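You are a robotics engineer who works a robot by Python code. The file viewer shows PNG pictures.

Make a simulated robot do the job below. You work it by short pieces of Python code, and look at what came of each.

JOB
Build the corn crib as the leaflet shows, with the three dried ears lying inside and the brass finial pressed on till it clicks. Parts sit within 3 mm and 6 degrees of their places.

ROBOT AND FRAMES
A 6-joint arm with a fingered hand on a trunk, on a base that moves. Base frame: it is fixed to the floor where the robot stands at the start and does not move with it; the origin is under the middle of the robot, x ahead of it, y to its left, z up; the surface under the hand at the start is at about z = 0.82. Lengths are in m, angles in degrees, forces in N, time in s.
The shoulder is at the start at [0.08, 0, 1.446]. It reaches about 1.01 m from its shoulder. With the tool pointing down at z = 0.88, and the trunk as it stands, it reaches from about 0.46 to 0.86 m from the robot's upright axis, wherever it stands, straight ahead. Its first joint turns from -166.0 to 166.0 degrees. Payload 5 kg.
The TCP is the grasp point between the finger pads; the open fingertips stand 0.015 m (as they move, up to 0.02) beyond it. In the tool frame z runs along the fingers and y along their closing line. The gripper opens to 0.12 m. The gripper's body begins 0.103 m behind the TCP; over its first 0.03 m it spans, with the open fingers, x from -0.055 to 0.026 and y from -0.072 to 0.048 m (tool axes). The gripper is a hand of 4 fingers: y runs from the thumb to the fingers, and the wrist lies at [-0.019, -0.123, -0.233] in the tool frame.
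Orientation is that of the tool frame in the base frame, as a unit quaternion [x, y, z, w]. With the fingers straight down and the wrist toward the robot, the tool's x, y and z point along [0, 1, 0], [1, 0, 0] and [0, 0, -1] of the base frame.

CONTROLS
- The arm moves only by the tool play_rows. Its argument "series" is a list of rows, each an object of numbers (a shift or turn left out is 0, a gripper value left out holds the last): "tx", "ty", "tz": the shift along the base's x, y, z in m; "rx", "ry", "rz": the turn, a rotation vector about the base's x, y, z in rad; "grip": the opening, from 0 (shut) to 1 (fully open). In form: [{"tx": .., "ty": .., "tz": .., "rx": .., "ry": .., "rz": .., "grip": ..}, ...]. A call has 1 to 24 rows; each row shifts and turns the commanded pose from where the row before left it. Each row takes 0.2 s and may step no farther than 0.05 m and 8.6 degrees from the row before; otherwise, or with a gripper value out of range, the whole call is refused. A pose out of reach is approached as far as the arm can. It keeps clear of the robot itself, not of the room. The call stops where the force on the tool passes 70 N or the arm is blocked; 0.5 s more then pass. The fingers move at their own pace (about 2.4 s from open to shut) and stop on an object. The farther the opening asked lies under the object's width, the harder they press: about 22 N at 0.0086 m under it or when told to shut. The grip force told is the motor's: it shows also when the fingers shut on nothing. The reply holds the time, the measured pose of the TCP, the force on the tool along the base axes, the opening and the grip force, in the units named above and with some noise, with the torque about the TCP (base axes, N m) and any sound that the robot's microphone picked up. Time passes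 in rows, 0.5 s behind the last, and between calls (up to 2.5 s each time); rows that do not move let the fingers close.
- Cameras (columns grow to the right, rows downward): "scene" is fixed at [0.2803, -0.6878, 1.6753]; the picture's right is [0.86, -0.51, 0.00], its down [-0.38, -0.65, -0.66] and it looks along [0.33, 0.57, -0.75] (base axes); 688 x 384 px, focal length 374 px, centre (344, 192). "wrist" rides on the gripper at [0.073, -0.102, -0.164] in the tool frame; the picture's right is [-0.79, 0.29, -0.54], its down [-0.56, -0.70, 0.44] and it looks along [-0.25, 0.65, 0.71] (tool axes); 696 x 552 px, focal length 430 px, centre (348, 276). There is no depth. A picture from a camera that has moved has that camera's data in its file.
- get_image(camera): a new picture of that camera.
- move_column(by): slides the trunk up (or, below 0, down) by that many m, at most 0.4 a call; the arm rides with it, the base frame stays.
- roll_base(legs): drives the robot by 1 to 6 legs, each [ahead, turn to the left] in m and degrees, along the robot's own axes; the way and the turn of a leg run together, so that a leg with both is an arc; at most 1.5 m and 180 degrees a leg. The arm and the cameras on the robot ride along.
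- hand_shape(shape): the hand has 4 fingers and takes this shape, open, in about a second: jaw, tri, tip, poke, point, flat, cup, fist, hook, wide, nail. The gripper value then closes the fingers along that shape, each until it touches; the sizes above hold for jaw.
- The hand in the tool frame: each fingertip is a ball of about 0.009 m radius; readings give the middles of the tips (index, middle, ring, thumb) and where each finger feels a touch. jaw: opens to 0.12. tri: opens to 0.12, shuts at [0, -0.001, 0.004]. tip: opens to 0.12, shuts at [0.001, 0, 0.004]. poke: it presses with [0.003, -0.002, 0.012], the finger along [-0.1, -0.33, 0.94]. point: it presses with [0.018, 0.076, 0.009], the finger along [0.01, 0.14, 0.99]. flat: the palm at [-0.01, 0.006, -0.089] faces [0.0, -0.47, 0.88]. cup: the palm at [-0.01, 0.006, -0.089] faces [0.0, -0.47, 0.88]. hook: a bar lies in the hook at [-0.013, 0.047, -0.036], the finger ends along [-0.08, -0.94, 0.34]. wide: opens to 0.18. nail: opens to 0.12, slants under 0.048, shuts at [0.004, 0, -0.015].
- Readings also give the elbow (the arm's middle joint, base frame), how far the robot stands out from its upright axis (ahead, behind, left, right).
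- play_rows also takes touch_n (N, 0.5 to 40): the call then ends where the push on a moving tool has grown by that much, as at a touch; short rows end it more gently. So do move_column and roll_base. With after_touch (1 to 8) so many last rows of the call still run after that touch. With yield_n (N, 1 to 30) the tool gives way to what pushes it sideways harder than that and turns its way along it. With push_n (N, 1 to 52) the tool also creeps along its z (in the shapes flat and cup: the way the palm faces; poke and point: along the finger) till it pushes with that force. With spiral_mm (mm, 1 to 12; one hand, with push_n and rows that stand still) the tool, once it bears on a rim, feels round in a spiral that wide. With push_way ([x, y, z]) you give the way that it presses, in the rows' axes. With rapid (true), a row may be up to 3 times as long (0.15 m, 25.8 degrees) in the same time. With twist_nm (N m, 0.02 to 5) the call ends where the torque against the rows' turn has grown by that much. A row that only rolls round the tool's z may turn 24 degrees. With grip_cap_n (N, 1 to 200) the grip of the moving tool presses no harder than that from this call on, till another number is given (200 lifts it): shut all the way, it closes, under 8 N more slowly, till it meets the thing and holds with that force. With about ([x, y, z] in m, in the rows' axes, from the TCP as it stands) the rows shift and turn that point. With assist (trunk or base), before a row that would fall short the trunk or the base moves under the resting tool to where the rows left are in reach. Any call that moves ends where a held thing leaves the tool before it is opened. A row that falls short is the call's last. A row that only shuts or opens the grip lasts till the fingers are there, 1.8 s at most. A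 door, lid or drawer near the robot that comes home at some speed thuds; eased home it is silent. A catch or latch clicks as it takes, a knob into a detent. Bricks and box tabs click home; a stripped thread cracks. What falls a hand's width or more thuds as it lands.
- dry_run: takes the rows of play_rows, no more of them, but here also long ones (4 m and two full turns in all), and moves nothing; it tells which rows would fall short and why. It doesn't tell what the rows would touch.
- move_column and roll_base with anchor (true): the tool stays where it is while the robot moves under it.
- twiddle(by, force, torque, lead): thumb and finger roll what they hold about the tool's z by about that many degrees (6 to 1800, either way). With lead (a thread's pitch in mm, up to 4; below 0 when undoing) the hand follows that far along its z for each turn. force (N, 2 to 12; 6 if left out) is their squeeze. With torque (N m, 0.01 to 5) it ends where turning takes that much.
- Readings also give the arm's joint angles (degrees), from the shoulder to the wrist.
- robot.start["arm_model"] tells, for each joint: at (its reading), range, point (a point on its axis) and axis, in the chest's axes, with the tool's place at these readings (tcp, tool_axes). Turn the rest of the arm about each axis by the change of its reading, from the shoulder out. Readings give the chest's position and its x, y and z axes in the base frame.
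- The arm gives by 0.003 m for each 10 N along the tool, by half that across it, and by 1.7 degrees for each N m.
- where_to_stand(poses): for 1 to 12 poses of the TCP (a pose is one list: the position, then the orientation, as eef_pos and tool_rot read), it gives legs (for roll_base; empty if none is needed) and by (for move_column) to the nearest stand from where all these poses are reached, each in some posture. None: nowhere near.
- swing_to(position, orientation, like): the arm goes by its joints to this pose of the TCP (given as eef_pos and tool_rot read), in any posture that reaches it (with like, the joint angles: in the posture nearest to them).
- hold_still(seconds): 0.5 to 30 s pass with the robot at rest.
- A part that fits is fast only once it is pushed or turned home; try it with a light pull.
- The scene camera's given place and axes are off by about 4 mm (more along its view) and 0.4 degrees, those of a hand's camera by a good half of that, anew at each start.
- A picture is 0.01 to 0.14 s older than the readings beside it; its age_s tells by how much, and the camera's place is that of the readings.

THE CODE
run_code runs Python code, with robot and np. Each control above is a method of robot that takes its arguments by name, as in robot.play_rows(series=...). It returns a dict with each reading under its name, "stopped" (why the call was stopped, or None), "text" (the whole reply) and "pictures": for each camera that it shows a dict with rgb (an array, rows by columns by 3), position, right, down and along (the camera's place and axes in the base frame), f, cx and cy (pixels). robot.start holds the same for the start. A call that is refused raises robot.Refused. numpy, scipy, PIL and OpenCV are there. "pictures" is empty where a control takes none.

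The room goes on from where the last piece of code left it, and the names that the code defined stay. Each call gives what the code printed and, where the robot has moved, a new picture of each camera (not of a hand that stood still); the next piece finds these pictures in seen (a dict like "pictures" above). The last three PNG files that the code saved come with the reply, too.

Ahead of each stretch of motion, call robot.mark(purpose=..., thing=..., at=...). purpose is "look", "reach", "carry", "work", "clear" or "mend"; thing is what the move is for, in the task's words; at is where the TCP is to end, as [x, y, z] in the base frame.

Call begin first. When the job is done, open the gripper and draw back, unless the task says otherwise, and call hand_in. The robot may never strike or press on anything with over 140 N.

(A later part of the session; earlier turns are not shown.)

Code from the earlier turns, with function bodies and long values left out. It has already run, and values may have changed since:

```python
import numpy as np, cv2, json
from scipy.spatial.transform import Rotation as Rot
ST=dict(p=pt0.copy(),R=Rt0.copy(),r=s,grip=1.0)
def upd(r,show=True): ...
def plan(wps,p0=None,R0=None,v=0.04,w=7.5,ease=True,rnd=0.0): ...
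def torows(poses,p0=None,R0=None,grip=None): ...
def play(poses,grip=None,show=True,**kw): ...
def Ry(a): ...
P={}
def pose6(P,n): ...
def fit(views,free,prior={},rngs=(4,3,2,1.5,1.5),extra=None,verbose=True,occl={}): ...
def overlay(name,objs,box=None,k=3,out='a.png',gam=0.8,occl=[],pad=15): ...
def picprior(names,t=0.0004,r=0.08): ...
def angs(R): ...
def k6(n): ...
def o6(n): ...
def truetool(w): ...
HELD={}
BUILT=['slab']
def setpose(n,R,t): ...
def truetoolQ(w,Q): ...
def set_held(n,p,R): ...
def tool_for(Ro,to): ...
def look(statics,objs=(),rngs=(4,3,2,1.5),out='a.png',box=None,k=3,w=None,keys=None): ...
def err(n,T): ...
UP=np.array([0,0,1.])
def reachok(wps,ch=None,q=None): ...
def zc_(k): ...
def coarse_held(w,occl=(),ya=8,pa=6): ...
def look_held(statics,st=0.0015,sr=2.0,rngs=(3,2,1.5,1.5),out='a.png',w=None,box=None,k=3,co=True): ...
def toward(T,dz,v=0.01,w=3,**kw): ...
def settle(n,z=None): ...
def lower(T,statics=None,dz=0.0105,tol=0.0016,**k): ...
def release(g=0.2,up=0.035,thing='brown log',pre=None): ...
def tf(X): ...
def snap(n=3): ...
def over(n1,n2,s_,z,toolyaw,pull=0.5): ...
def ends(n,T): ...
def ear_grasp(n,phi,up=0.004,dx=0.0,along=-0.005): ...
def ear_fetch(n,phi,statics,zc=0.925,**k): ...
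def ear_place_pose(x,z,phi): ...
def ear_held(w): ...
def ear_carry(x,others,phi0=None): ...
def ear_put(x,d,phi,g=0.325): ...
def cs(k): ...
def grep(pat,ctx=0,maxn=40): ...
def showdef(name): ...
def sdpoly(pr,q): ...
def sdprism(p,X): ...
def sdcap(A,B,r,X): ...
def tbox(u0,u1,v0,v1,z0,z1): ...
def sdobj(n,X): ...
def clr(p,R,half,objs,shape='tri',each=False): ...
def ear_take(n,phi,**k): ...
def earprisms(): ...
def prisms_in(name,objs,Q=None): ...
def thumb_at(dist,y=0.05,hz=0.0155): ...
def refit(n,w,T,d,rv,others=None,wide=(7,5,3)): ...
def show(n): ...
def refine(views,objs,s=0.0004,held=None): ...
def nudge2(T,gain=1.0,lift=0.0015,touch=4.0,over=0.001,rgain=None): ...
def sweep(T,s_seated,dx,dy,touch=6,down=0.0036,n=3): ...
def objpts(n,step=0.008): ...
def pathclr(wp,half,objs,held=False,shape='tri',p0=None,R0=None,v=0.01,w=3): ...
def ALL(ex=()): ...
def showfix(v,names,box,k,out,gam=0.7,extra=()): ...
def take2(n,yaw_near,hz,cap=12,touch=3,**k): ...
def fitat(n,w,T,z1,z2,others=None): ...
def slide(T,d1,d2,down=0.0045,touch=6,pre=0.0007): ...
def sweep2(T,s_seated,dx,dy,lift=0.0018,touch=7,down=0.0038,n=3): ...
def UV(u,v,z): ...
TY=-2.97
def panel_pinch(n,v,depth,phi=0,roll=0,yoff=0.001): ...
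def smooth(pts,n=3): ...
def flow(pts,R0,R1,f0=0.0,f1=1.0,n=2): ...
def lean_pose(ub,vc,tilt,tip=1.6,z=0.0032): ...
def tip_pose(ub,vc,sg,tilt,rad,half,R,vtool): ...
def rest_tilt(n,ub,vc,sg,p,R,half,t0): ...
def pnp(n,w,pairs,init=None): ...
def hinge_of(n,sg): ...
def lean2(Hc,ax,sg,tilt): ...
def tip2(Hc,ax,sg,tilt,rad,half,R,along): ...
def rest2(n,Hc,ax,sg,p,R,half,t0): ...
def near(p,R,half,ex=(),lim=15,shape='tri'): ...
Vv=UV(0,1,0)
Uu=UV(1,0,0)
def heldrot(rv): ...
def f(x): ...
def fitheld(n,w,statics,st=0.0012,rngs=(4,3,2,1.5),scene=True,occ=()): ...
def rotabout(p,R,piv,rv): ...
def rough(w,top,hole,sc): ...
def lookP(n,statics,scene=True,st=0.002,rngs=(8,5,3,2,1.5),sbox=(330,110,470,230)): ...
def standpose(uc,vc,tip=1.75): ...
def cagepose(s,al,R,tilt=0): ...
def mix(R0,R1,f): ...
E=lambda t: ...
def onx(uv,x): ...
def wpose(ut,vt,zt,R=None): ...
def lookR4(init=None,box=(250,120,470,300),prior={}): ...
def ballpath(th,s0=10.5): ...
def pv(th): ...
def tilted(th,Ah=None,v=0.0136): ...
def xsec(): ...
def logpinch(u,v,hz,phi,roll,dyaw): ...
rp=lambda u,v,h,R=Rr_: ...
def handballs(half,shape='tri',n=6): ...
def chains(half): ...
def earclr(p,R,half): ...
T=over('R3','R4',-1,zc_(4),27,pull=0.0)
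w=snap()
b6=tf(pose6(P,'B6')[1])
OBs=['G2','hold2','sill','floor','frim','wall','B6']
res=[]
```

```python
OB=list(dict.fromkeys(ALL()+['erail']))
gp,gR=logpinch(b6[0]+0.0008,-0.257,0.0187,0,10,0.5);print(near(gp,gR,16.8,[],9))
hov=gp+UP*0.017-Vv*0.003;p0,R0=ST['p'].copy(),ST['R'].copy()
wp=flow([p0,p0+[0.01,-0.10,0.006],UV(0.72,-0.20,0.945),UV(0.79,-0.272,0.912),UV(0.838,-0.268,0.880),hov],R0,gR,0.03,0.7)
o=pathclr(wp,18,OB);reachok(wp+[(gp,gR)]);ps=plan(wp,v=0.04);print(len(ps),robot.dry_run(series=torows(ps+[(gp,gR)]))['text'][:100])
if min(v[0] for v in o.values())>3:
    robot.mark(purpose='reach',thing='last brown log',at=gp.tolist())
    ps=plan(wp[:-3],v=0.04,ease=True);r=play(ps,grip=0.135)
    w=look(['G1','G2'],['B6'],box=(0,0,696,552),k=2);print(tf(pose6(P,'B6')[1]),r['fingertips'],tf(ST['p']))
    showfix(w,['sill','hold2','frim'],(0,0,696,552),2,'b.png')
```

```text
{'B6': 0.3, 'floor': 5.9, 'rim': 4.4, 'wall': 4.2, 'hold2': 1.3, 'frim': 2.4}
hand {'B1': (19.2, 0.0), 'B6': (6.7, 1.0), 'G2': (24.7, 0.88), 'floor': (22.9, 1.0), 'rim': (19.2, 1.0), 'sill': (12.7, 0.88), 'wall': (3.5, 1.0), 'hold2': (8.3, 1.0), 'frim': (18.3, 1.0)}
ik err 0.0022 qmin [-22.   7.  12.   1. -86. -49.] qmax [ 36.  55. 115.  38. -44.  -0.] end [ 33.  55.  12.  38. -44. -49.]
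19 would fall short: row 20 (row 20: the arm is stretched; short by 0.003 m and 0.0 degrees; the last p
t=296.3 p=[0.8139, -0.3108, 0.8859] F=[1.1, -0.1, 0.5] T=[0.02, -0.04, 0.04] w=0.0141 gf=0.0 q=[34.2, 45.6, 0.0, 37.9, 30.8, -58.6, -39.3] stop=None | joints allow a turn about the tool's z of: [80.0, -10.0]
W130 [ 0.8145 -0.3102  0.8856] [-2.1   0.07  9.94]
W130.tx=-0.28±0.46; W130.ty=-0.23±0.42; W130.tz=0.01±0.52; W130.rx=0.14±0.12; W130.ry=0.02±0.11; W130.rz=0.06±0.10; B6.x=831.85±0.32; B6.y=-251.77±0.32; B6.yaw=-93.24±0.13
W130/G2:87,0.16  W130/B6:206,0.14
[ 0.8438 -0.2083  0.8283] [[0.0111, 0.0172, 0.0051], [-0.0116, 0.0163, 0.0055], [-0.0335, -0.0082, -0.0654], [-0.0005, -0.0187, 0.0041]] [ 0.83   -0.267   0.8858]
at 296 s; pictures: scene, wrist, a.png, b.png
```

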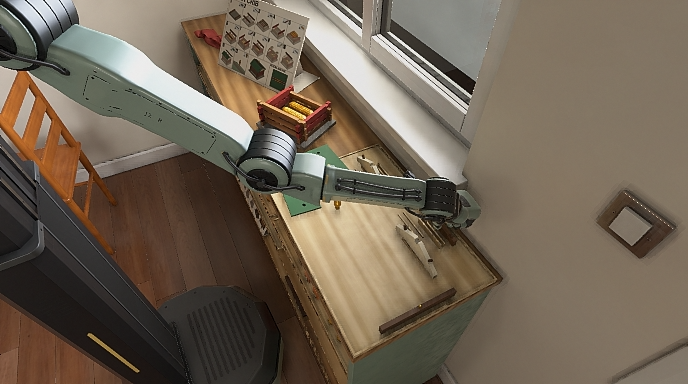

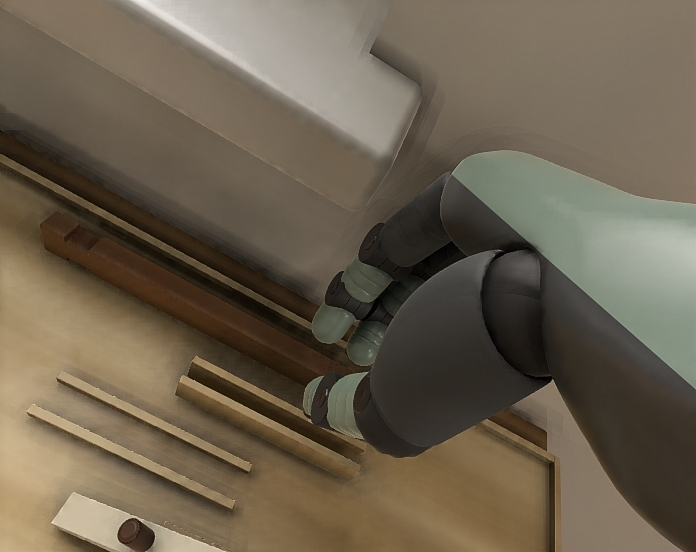

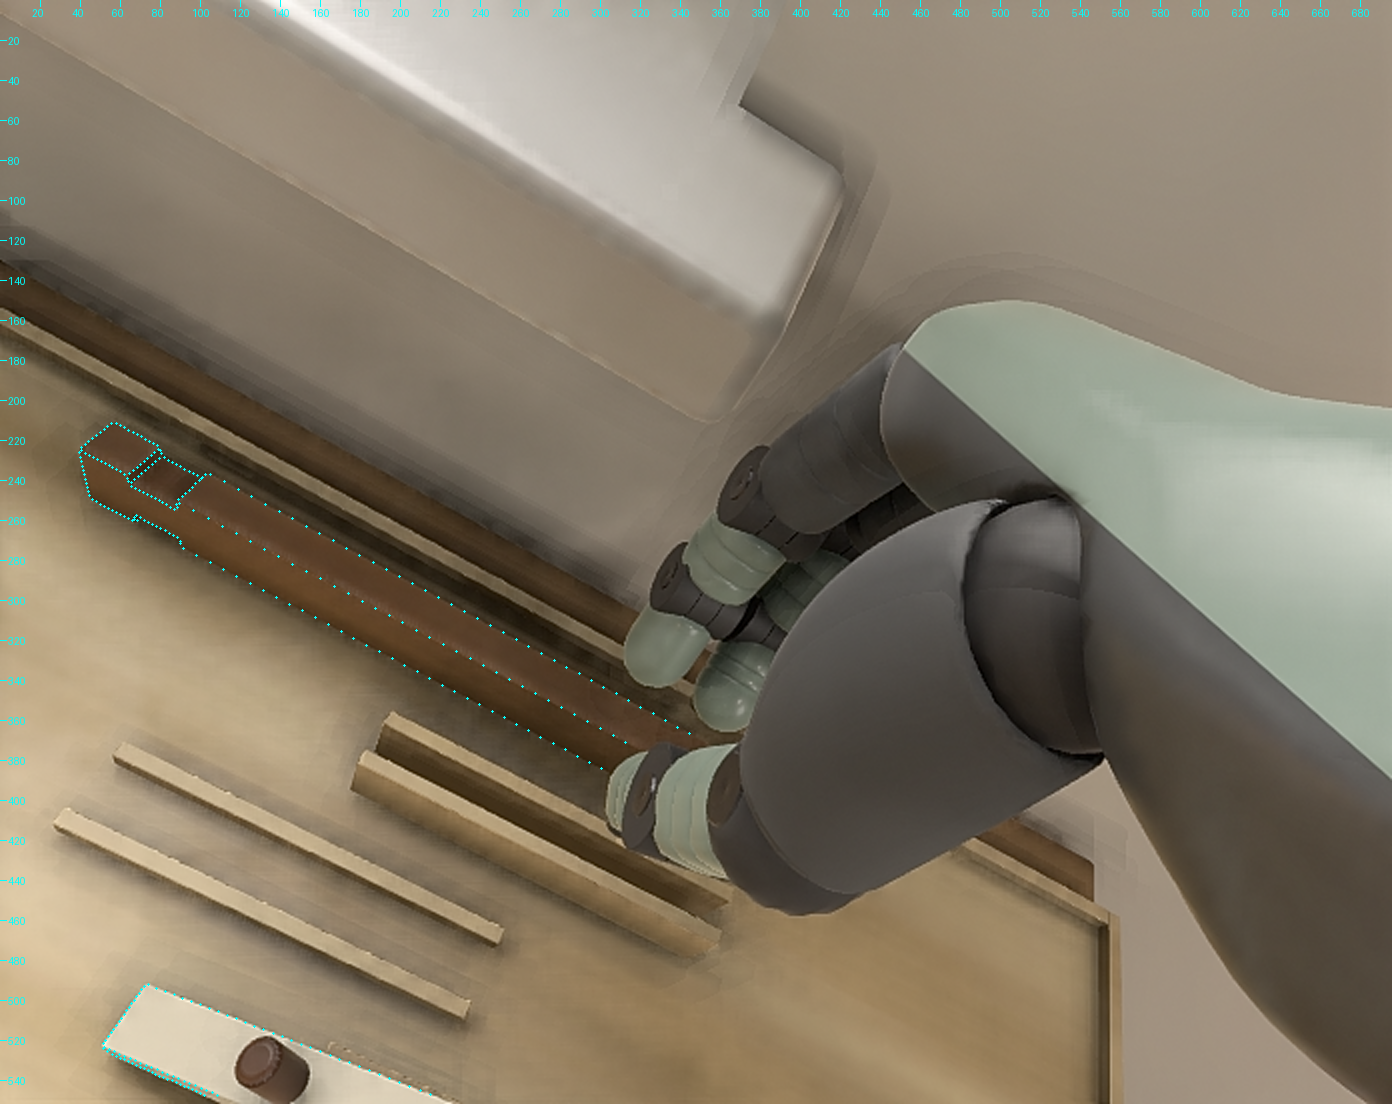

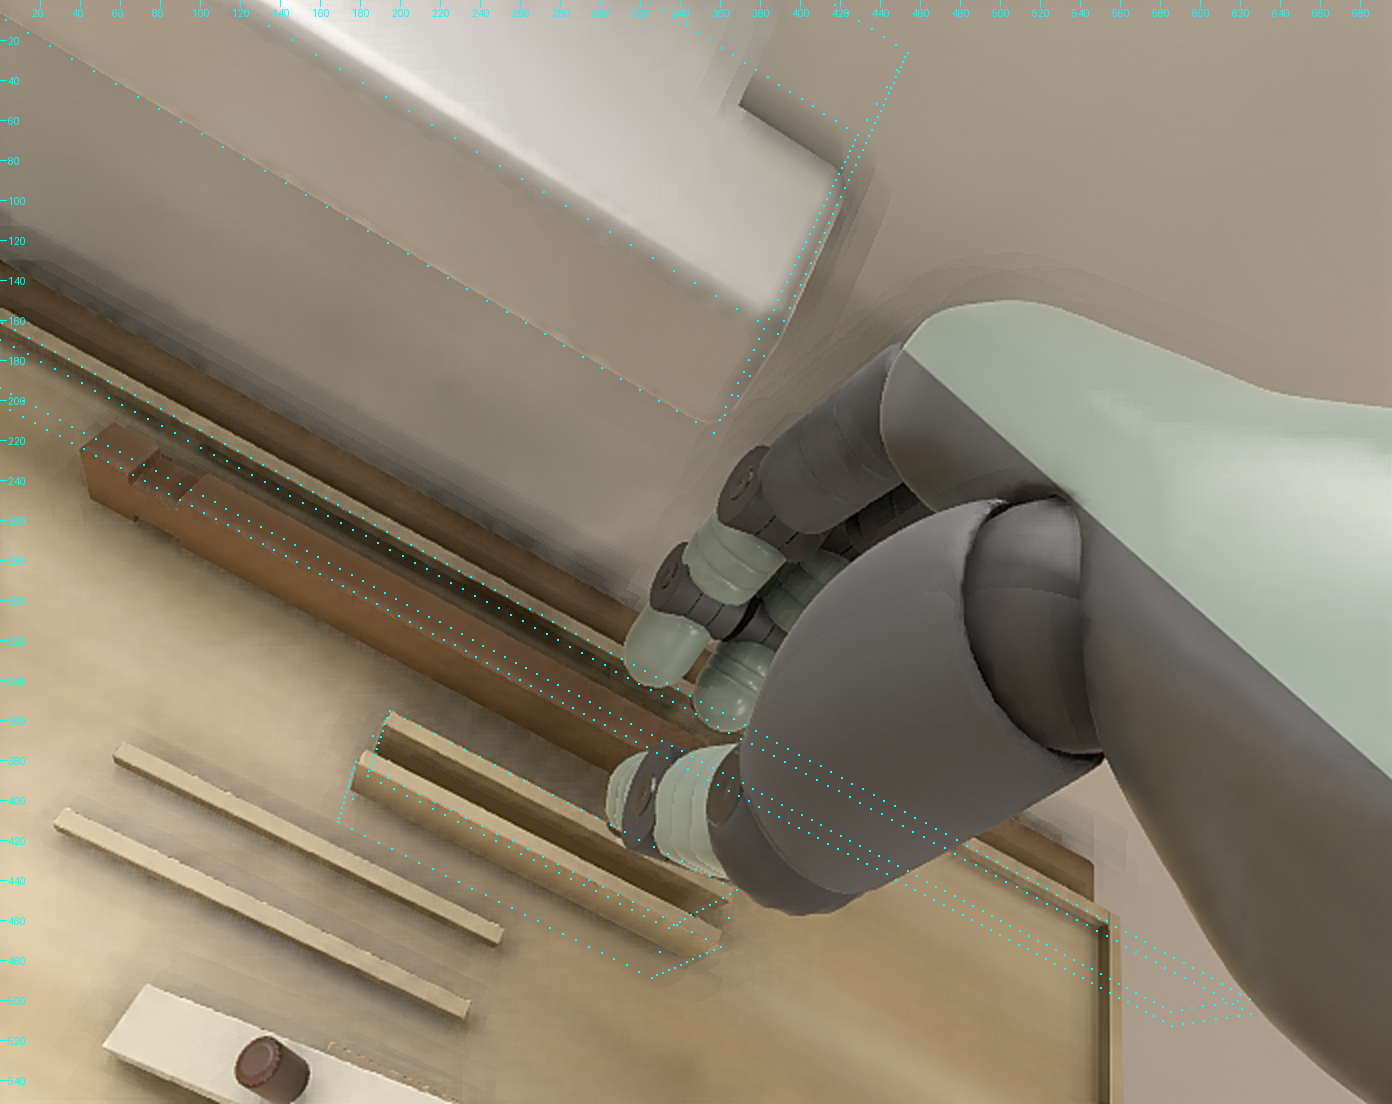

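```python
showdef('ikpath');showdef('reachok');showdef('upd')
r=robot.move_column(by=-0.05,anchor=True);upd(r,True);print(r['text'][-330:])
w=look(['G2'],['B6'],out=None);b6=tf(pose6(P,'B6')[1])
gp,gR=logpinch(b6[0]+0.0008+0.0002,-0.257,0.0187,0,10,0.3);print(near(gp,gR,17.3,[],9));hov=gp+UP*0.016-Vv*0.002
wp=flow([ST['p'],UV(tf(hov)[0]-0.002,-0.263,0.876),hov],ST['R'],gR);o=pathclr(wp,17.5,OB)
print(robot.dry_run(series=torows(plan(wp+[(gp,gR)],v=0.01)))['text'][:100])
```

```text
# ikpath code50 def ikpath(wps,q=None,ch=None,margin=2.5):
    q=curq() if q is None else q;c_,Rc=chest();ch=c_ if ch is None else ch;bad=0;Q=[]
    for p,R in wps:
        q,e=ik(np.array(p),R,q,ch,Rc);Q.append(q);bad=max(bad,e*1000,*(RG[:,0]+margin-q),*(q-RG[:,1]+margin),15-q[2])
    return bad,np.array(Q)

# reachok code24 def reachok(wps,ch=None,q=None):
    q=curq() if q is None else q;c_,Rc=chest();ch=c_ if ch is None else ch;Q=[];E=[]
    for p,R in wps:
        q,e=ik(np.array(p),R,q,ch,Rc);Q.append(q);E.append(e)
    Q=np.array(Q);print('ik err',round(max(E),4),'qmin',Q.min(0).round(0),'qmax',Q.max(0).round(0),'end',Q[-1].round(0));return max(E)<0.002

# upd code4 def upd(r,show=True):
    ST['r']=r;LOG.append({k:v for k,v in r.items() if k!='pictures'})
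    if show: print(brief(r))
    return r

t=297.6 p=[0.8156, -0.31, 0.8854] F=[-0.6, -0.2, -0.2] T=[0.0, 0.06, -0.01] w=0.0141 gf=0.0 q=[34.1, 43.6, 0.0, 50.4, 28.1, -67.5, -33.5] stop=None | 
4.1, 43.6, 0.0, 50.4, 28.1, -67.5, -33.5]
elbow: [0.4091, -0.1756, 1.1274]
trunk travel left (down, up): [-0.675, 0.165]
robot x, y, heading: [0.0779, 0.0021, 0.0]
stands out: [0.808, 0.296, 0.338, 0.424]
chest position: [0.0734, 0.0003, 1.3951]
chest axes: [[1.0, 0.0008, -0.0002], [-0.0008, 1.0, 0.0002], [0.0002, -0.0002, 1.0]]
W131 [ 0.8159 -0.3093  0.8852] [-2.22  0.03  9.84]
W131.tx=-0.25±0.46; W131.ty=-0.02±0.44; W131.tz=-0.11±0.52; W131.rx=0.11±0.12; W131.ry=0.03±0.11; W131.rz=0.07±0.10; B6.x=831.61±0.32; B6.y=-252.12±0.32; B6.yaw=-93.33±0.13
W131/G2:80,0.13  W131/B6:202,0.14
{'B6': 0.5, 'floor': 5.9, 'rim': 3.8, 'wall': 3.6, 'hold2': 1.3, 'frim': 2.0}
hand {'B6': (5.4, 1.0), 'floor': (21.9, 1.0), 'rim': (18.3, 1.0), 'sill': (12.4, 1.0), 'wall': (3.5, 1.0), 'hold2': (8.1, 1.0), 'frim': (17.3, 1.0)}
every row is in reach
fingertips at the last pose, as now bent (base frame): [[0.848, -0.292, 0.848]
at 298 s; pictures: scene, wrist
```

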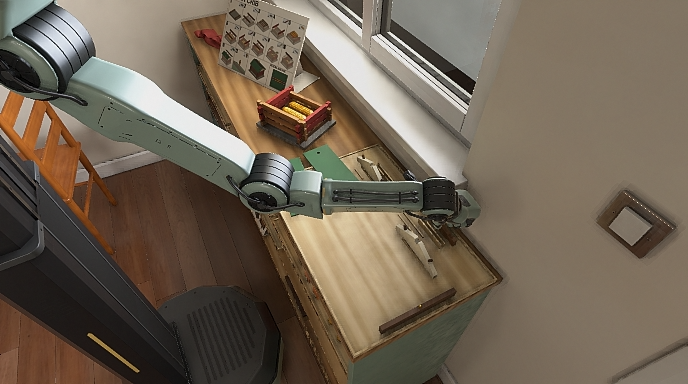

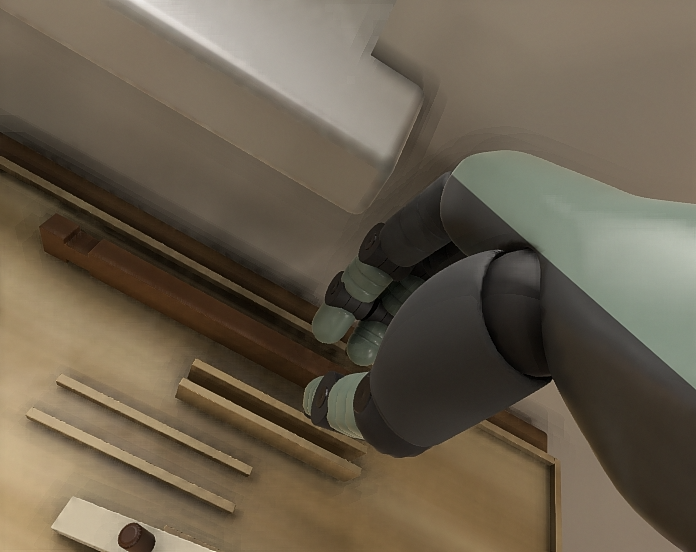

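```python
gp,gR=logpinch(b6[0]+0.0005,-0.257,0.0187,1,10,0.3);hov=gp+UP*0.015-Vv*0.001
wp=flow([ST['p'],UV(tf(hov)[0]-0.002,-0.262,0.875),hov],ST['R'],gR)
r=play(plan(wp,v=0.008),touch_n=2.5)
w=look(['G2'],['B6'],box=(0,100,560,552),k=2.4,out='b.png');b6=tf(pose6(P,'B6')[1]);print(b6,tf(ST['p']),r['fingertips'])
gp,gR=logpinch(b6[0]+0.0005+np.radians(P['B6.yaw']+90-TY)*0.049,-0.257,0.0187,1,10,0.3)
if not r['stopped']:
    r=play(plan([(gp+UP*0.011,gR),(gp,gR)],v=0.004,ease=False),touch_n=2.5);print(tf(ST['p']),tf(gp))
```

```text
t=299.2 p=[0.8297, -0.3047, 0.8667] F=[-0.4, -0.1, 0.1] T=[0.0, 0.0, 0.0] w=0.0141 gf=0.1 q=[33.2, 44.9, 0.0, 44.2, 29.1, -61.7, -34.6] stop=None | joints allow a turn about the tool's z of: [90.0, -10.0]
W132 [ 0.8303 -0.3038  0.8671] [-3.04 -0.9   9.94]
W132.tx=-0.37±0.43; W132.ty=0.03±0.47; W132.tz=-0.31±0.50; W132.rx=0.03±0.13; W132.ry=-0.04±0.13; W132.rz=0.05±0.14; B6.x=831.72±0.33; B6.y=-251.80±0.39; B6.yaw=-93.23±0.17
W132/G2:10,0.09  W132/B6:208,0.18
[ 0.8436 -0.2084  0.8283] [ 0.8447 -0.2598  0.8671] [[0.0111, 0.0172, 0.0051], [-0.0116, 0.0163, 0.0055], [-0.0335, -0.0082, -0.0654], [-0.0005, -0.0187, 0.0041]]
t=300.6 p=[0.8308, -0.3023, 0.8515] F=[0.4, -0.1, 0.3] T=[0.03, 0.03, 0.0] w=0.014 gf=0.1 q=[33.0, 45.7, 0.0, 40.0, 30.2, -58.9, -36.8] stop=None | touch: [-, -, -, [-0.0005, -0.0279, 0.0017]] ; joints allow a turn about the tool's z of: [80.0, -10.0]
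[ 0.8448 -0.2578  0.8515] [ 0.8448 -0.2578  0.8515]
at 301 s; pictures: scene, wrist, b.png
```

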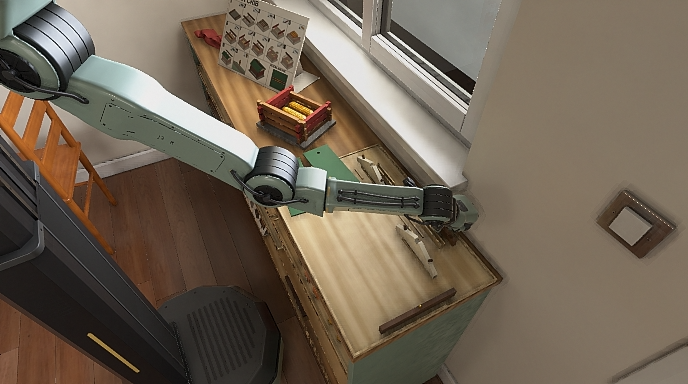

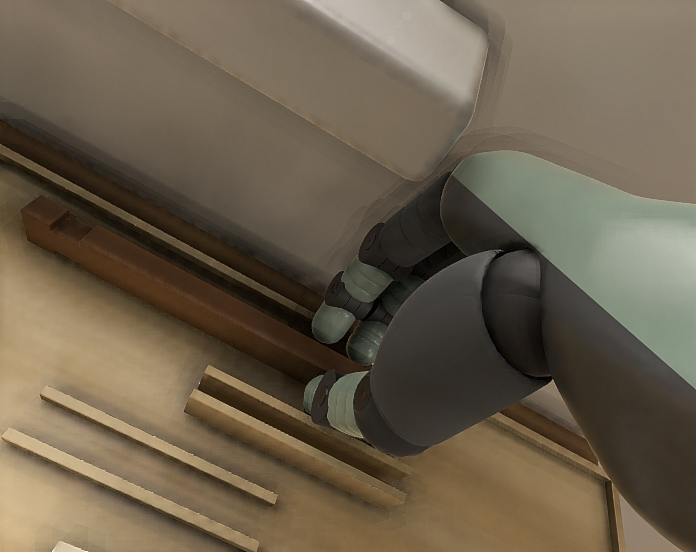

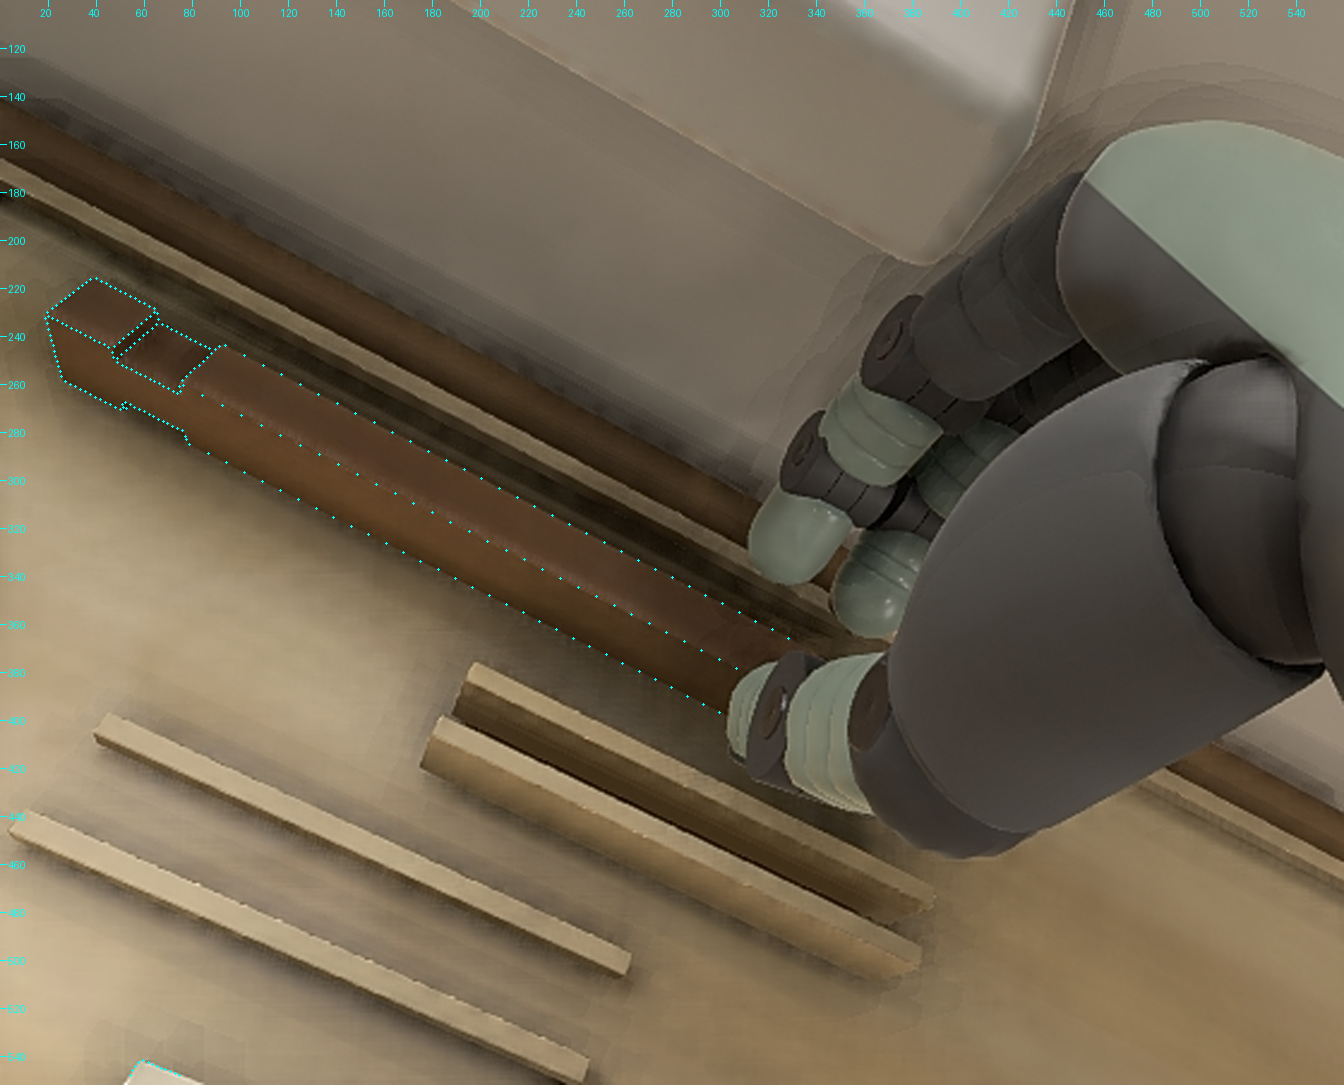

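```python
g2=gp-UP*0.0015
r=play([(g2,gR)],grip=0.0,grip_cap_n=13);r=play([(g2,gR)],grip=0.0)
w=snap();set_held('B6',ST['p'],ST['R']);w=look_held([],w=w,sr=4,rngs=(4,3,2,1.5),box=(0,100,560,552),k=2.4)
T=over('R3','R4',1,zc_(4),27,pull=0.0);tp,tR=tool_for(*T);print(tp,angs(tR),near(tp,tR,19,['B6'],20),min(earclr(tp,tR,19)))
p0,R0=ST['p'].copy(),ST['R'].copy();hov=tp+UP*0.021
wp=flow([p0,p0+UP*0.030-Vv*0.003,p0+UP*0.046-Uu*0.045-Vv*0.006,UV(0.755,-0.225,0.955),UV(0.72,0.0,0.965),np.r_[hov[:2]+[0.0,-0.12],0.965],hov+UP*0.014,hov],R0,tR,0.3,0.85)
o=pathclr(wp,13.5,[n for n in OB if n!='B6'],held=True);ps=plan(wp,v=0.04);print(len(ps),robot.dry_run(series=torows(ps+[(tp,tR)]))['text'][:100]);reachok(wp+[(tp,tR)])
```

```text
t=301.3 p=[0.8292, -0.3012, 0.8488] F=[-0.1, 0.1, 0.8] T=[0.02, -0.03, -0.03] w=0.0053 gf=11.4 q=[33.0, 45.7, 0.0, 39.9, 30.2, -58.7, -36.9] stop=None | touch: [[0.0123, 0.0056, 0.0064], [-0.0102, 0.0044, 0.0055], -, [-0.0009, -0.007, 0.0045]] ; joints allow a turn about the tool's z of: [80.0, -10.0]
t=302.0 p=[0.8306, -0.3011, 0.8493] F=[-0.2, 0.3, 0.2] T=[0.06, 0.02, 0.01] w=0.0063 gf=12.9 q=[33.0, 45.6, 0.0, 39.9, 30.3, -58.7, -37.0] stop=None | mean force: [-0.06, 0.3, 0.53] ; touch: [[0.0106, 0.0063, 0.0051], [-0.0115, 0.0066, 0.0039], -, [0.0002, -0.0062, 0.004]] ; joints allow a turn about the tool's z of: [80.0, -10.0]
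W133 [ 0.8305 -0.3006  0.8497] [-2.59 -0.95 10.05]
in hand [44.3572 -1.3644 29.5437] [-179.36   10.06  179.17]
coarse (np.float64(0.0), np.float64(-1.0), 0.001, 0.001) 5.07
in hand [44.9134 -0.3644 30.3141] [-179.36   11.06  179.18]
W133.tx=-0.00±0.80; W133.ty=-0.00±0.80; W133.tz=0.00±0.80; W133.rx=0.00±0.15; W133.ry=-0.00±0.15; W133.rz=0.00±0.15; B6.x=832.29±1.05; B6.y=-252.25±1.05; B6.z=828.25±1.18; B6.yaw=-92.73±0.24; B6.pitch=-0.08±0.37; B6.roll=-1.73±0.38
W133/B6:206,0.22
in hand [43.9175 -0.7784 29.5582] [-179.86   10.13  177.34]
notches [67.9069 84.0748] [ 67.4315 -86.4003] -> [67.6692 -1.1627] -0.16
[0.7655 0.3116 0.9239] [24.19 -2.68 10.12] {'B3': 13.9, 'R4': 12.2} 28.3
hand {'R4': (24.6, 1.0), 'floor': (14.2, 0.0), 'table': (18.5, 0.0), 'rim': (13.1, 0.0), 'sill': (5.9, 0.11), 'wall': (6.8, 0.0), 'hold2': (7.1, 0.0), 'frim': (11.3, 0.0)}
held {'R3': (13.2, 1.0), 'R4': (13.2, 1.0), 'floor': (9.5, 0.0), 'table': (13.8, 0.0), 'rim': (19.1, 0.0), 'hold2': (16.9, 0.04), 'frim': (16.2, 0.0)}
20 every row is in reach
fingertips at the last pose, as now bent (base frame): [[0.771, 0.326, 0.921],
ik err 0.0 qmin [-21.  18.  44.  10. -91. -35.] qmax [ 35.  45. 107.  29. -62.   2.] end [-21.  28.  84.  10. -72.   1.]
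at 302 s; pictures: scene, wrist, a.png
```

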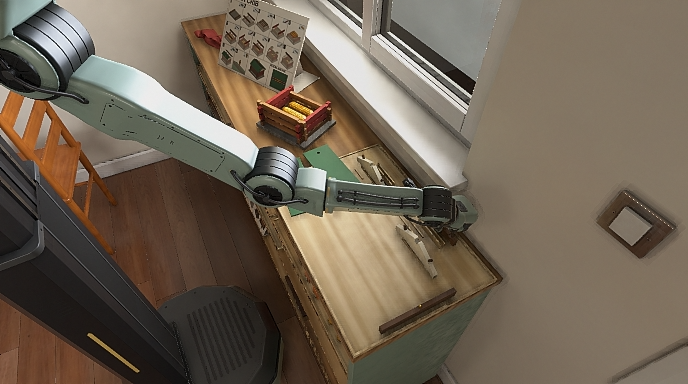

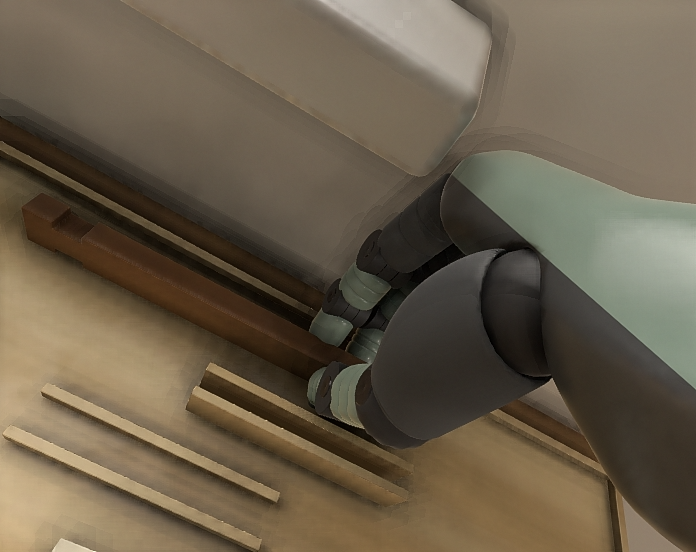

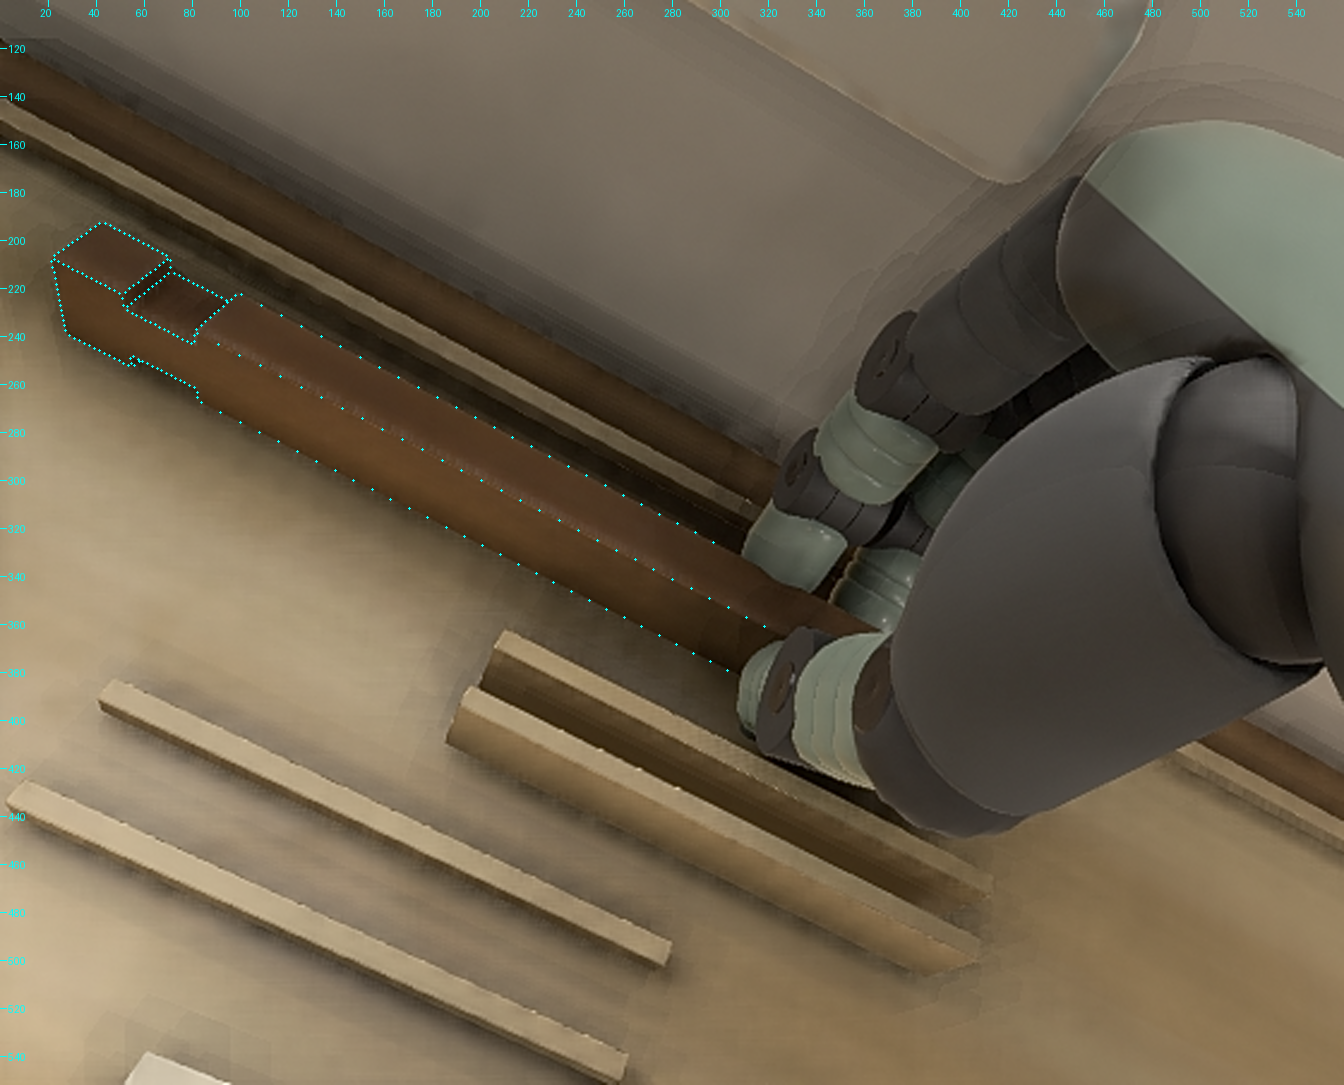

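```python
hov=tp+UP*0.030
wp=flow([p0,p0+UP*0.030-Vv*0.009,p0+UP*0.048-Uu*0.045-Vv*0.014,UV(0.755,-0.232,0.957),UV(0.72,0.0,0.972),np.r_[hov[:2]+[-0.005,-0.12],0.972],hov+UP*0.012,hov],R0,tR,0.3,0.85)
o=pathclr(wp,13.5,[n for n in OB if n!='B6'],held=True)
robot.mark(purpose='carry',thing='last brown log',at=tp.tolist())
ps=[(p0+UP*0.006-Vv*0.001,R0)]+plan(wp,p0=p0+UP*0.006-Vv*0.001,v=0.036);r=play(ps)
w=look_held(BUILT,sr=4,rngs=(5,3,2,1.5),box=(0,60,620,552),k=2.2);err('B6',T)
refine({w:BUILT,'W129':BUILT,'W121':[b for b in BUILT if b!='B1']},['R3','R4','B1','B3'],held={w:['B6']})
```

```text
hand {'floor': (13.8, 0.0), 'table': (18.1, 0.0), 'rim': (12.7, 0.0), 'sill': (11.2, 0.12), 'wall': (6.8, 0.0), 'hold2': (7.1, 0.0), 'frim': (10.9, 0.0)}
held {'R3': (22.2, 1.0), 'R4': (22.2, 1.0), 'floor': (9.1, 0.0), 'table': (13.4, 0.0), 'rim': (19.0, 0.0), 'hold2': (17.5, 0.04), 'frim': (16.0, 0.0)}
t=307.1 p=[0.7658, 0.3103, 0.9524] F=[-0.7, 0.3, -0.1] T=[-0.01, 0.0, 0.0] w=0.0051 gf=13.0 q=[-21.3, 28.9, 0.0, 87.2, 10.0, -76.2, 1.3] stop=None | touch: [[0.0115, 0.0049, 0.0046], [-0.0117, 0.0065, 0.0039], -, [-0.0003, -0.0061, 0.0038]] ; joints allow a turn about the tool's z of: [110.0, -90.0]
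W134 [0.7657 0.3104 0.9532] [24.1  -2.98  9.85]
coarse (np.float64(-2.5), np.float64(-3.0), 0.001, 0) 9.07
in hand [43.4714 -2.6335 31.8223] [177.64  13.13 177.35]
W134.tx=-0.39±0.30; W134.ty=0.81±0.39; W134.tz=0.95±0.20; W134.rx=0.14±0.09; W134.ry=0.01±0.07; W134.rz=0.23±0.04; B6.x=745.57±0.30; B6.y=353.85±0.47; B6.z=927.44±0.76; B6.yaw=-63.30±0.22; B6.pitch=-1.82±0.36; B6.roll=0.11±0.27
W134/slab:98,0.26  W134/B4:44,0.59  W134/R1:68,0.28  W134/R2:71,0.25  W134/B3:153,0.25  W134/R3:113,0.12  W134/R4:112,0.15  W134/B6:207,0.10
in hand [42.7417 -2.4944 32.5221] [177.12  11.7  176.47]
B6 off target (slab axes) mm [-1.06 -1.71 24.93] deg [-1.82 -0.15  2.64]
R3 [67.69 84.14 50.74] [-68.38  85.05  50.74]
R4 [ 67.31 -86.32  50.74] [-68.76 -85.23  50.74]
B1 [-68.6   84.8   64.26] [-68.83 -85.25  64.26]
B3 [67.87 84.21 37.22] [ 67.07 -85.83  37.22]
at 307 s; pictures: scene, wrist, a.png
```

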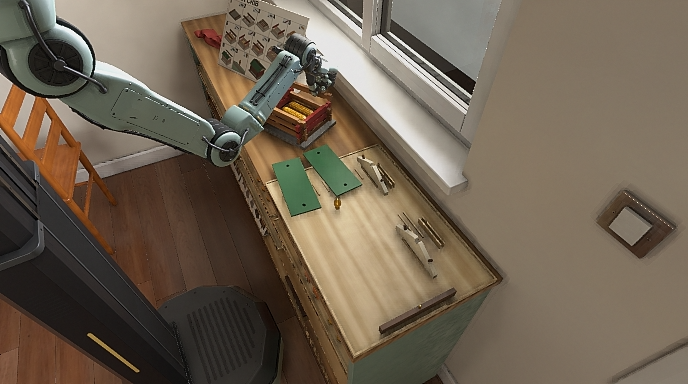

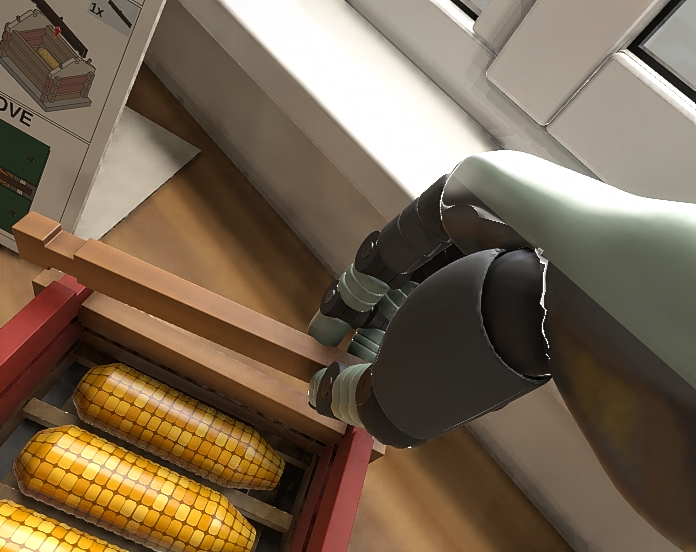

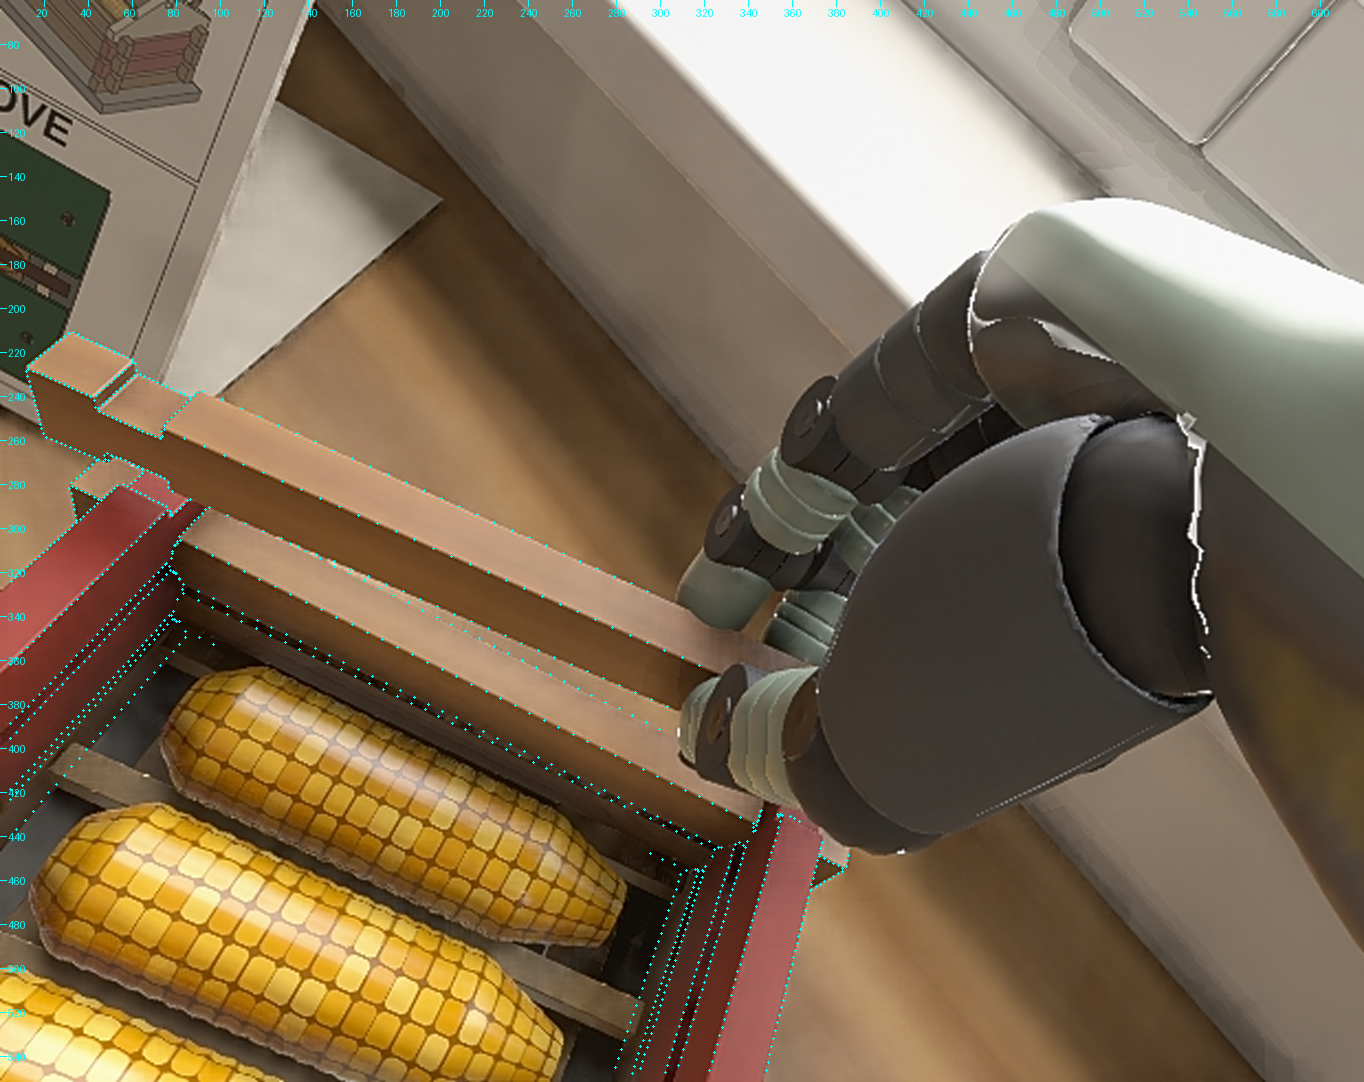

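```python
def look_held2(statics,w=None,rngs=(3,2,1.5,1.5),out='a.png',box=(0,100,520,552),k=2.6,yb=0.0004,st=0.0015,sr=2.5,zc=0.017,co=True):
    w=w or snap();n=HELD['n'];p,R=truetool(w);setpose(n,R@HELD['R'],p+R@HELD['t'])
    if co: coarse_held(w)
    fit({w:list(statics)},k6(w),picprior([w],0.0008,0.15),rngs=(5,3),occl={w:[n]},verbose=False)
    p,R=truetool(w);setpose(n,R@HELD['R'],p+R@HELD['t'])
    tc=ST['r'].get('touch');c0=np.array([0,yb,0.0042])
    if tc and all(tc[i] is not None for i in(0,1,3)): c0[1]+=0.5*((tc[0][1]+tc[1][1])/2+tc[3][1])*0.5
    l0=HELD['R'].T@(c0-HELD['t'])
    def ex(Q):
        p,R=truetoolQ(w,Q);Ro,to=pose6(Q,n);l=Ro.T@(p+R@c0-to)
        return np.r_[(l[0]-l0[0])/st,l[1]/0.0004,(l[2]-l0[2])/st,np.degrees(Rot.from_matrix(R.T@Ro@HELD['R'].T).as_rotvec())/sr]
    fit({w:list(statics)+[n]},k6(w)+o6(n),picprior([w],0.0008,0.15),rngs=rngs,extra=ex)
    p,R=truetool(w);ST['p'],ST['R']=p,R;set_held(n,p,R);print('pinch in part',(1000*HELD['R'].T@(c0-HELD['t'])).round(1))
    if out: overlay(w,list(statics)+[n],box=box,k=k,out=out)
    return w
T=over('R3','R4',1,zc_(4),27,pull=0.0);w=look_held2(BUILT,w=w,co=False,out=None);err('B6',T)
toward(T,0.0105);w=look_held2(BUILT);err('B6',T);e=ends('B6',T)
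```

```text
notches [67.6917 84.1357] [ 67.3118 -86.3235] -> [67.5018 -1.0939] -0.13
W134.tx=-0.64±0.30; W134.ty=0.70±0.39; W134.tz=0.88±0.20; W134.rx=0.11±0.09; W134.ry=0.05±0.07; W134.rz=0.23±0.04; B6.x=745.30±0.19; B6.y=353.73±0.36; B6.z=927.80±0.47; B6.yaw=-63.46±0.17; B6.pitch=-2.05±0.27; B6.roll=0.14±0.26
W134/slab:98,0.29  W134/B4:44,0.68  W134/R1:69,0.27  W134/R2:71,0.16  W134/B3:152,0.26  W134/R3:113,0.13  W134/R4:112,0.15  W134/B6:207,0.11
in hand [42.7283 -2.6902 32.1318] [177.23  11.89 176.53]
pinch in part [47.7 -0.2 18.5]
B6 off target (slab axes) mm [-1.19 -1.78 25.28] deg [-2.05 -0.18  2.45]
t=308.1 p=[0.7641, 0.3098, 0.9361] F=[-1.2, -0.1, 0.2] T=[-0.02, -0.01, -0.01] w=0.0052 gf=13.2 q=[-21.3, 27.6, 0.0, 86.3, 9.9, -73.9, 4.2] stop=None | touch: [[0.0106, 0.0049, 0.0053], [-0.0116, 0.0066, 0.0042], -, [0.001, -0.0056, 0.0041]] ; joints allow a turn about the tool's z of: [110.0, -90.0]
W135 [0.7635 0.3112 0.9367] [21.48 -2.68 11.75]
coarse (np.float64(0.0), np.float64(0.0), 0, 0) 9.26
in hand [42.7283 -2.6902 32.1318] [177.23  11.89 176.53]
W135.tx=-0.96±0.29; W135.ty=0.76±0.40; W135.tz=0.96±0.21; W135.rx=0.08±0.09; W135.ry=-0.10±0.07; W135.rz=0.13±0.05; B6.x=743.90±0.19; B6.y=356.94±0.36; B6.z=912.21±0.47; B6.yaw=-65.97±0.16; B6.pitch=-0.29±0.26; B6.roll=-0.16±0.26
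W135/slab:114,0.33  W135/B4:45,0.67  W135/R1:73,0.33  W135/R2:73,0.16  W135/B3:95,0.40  W135/R3:111,0.18  W135/R4:89,0.18  W135/B6:207,0.09
in hand [43.0101 -2.584  32.4316] [177.36  12.08 176.58]
pinch in part [48.1 -0.1 18.6]
B6 off target (slab axes) mm [-1.14  1.72  9.7 ] deg [-0.29  0.16 -0.06]
ends [-1.2  1.7 10.1] [-1.   1.7  9.3]
at 308 s; pictures: scene, wrist, a.png
```

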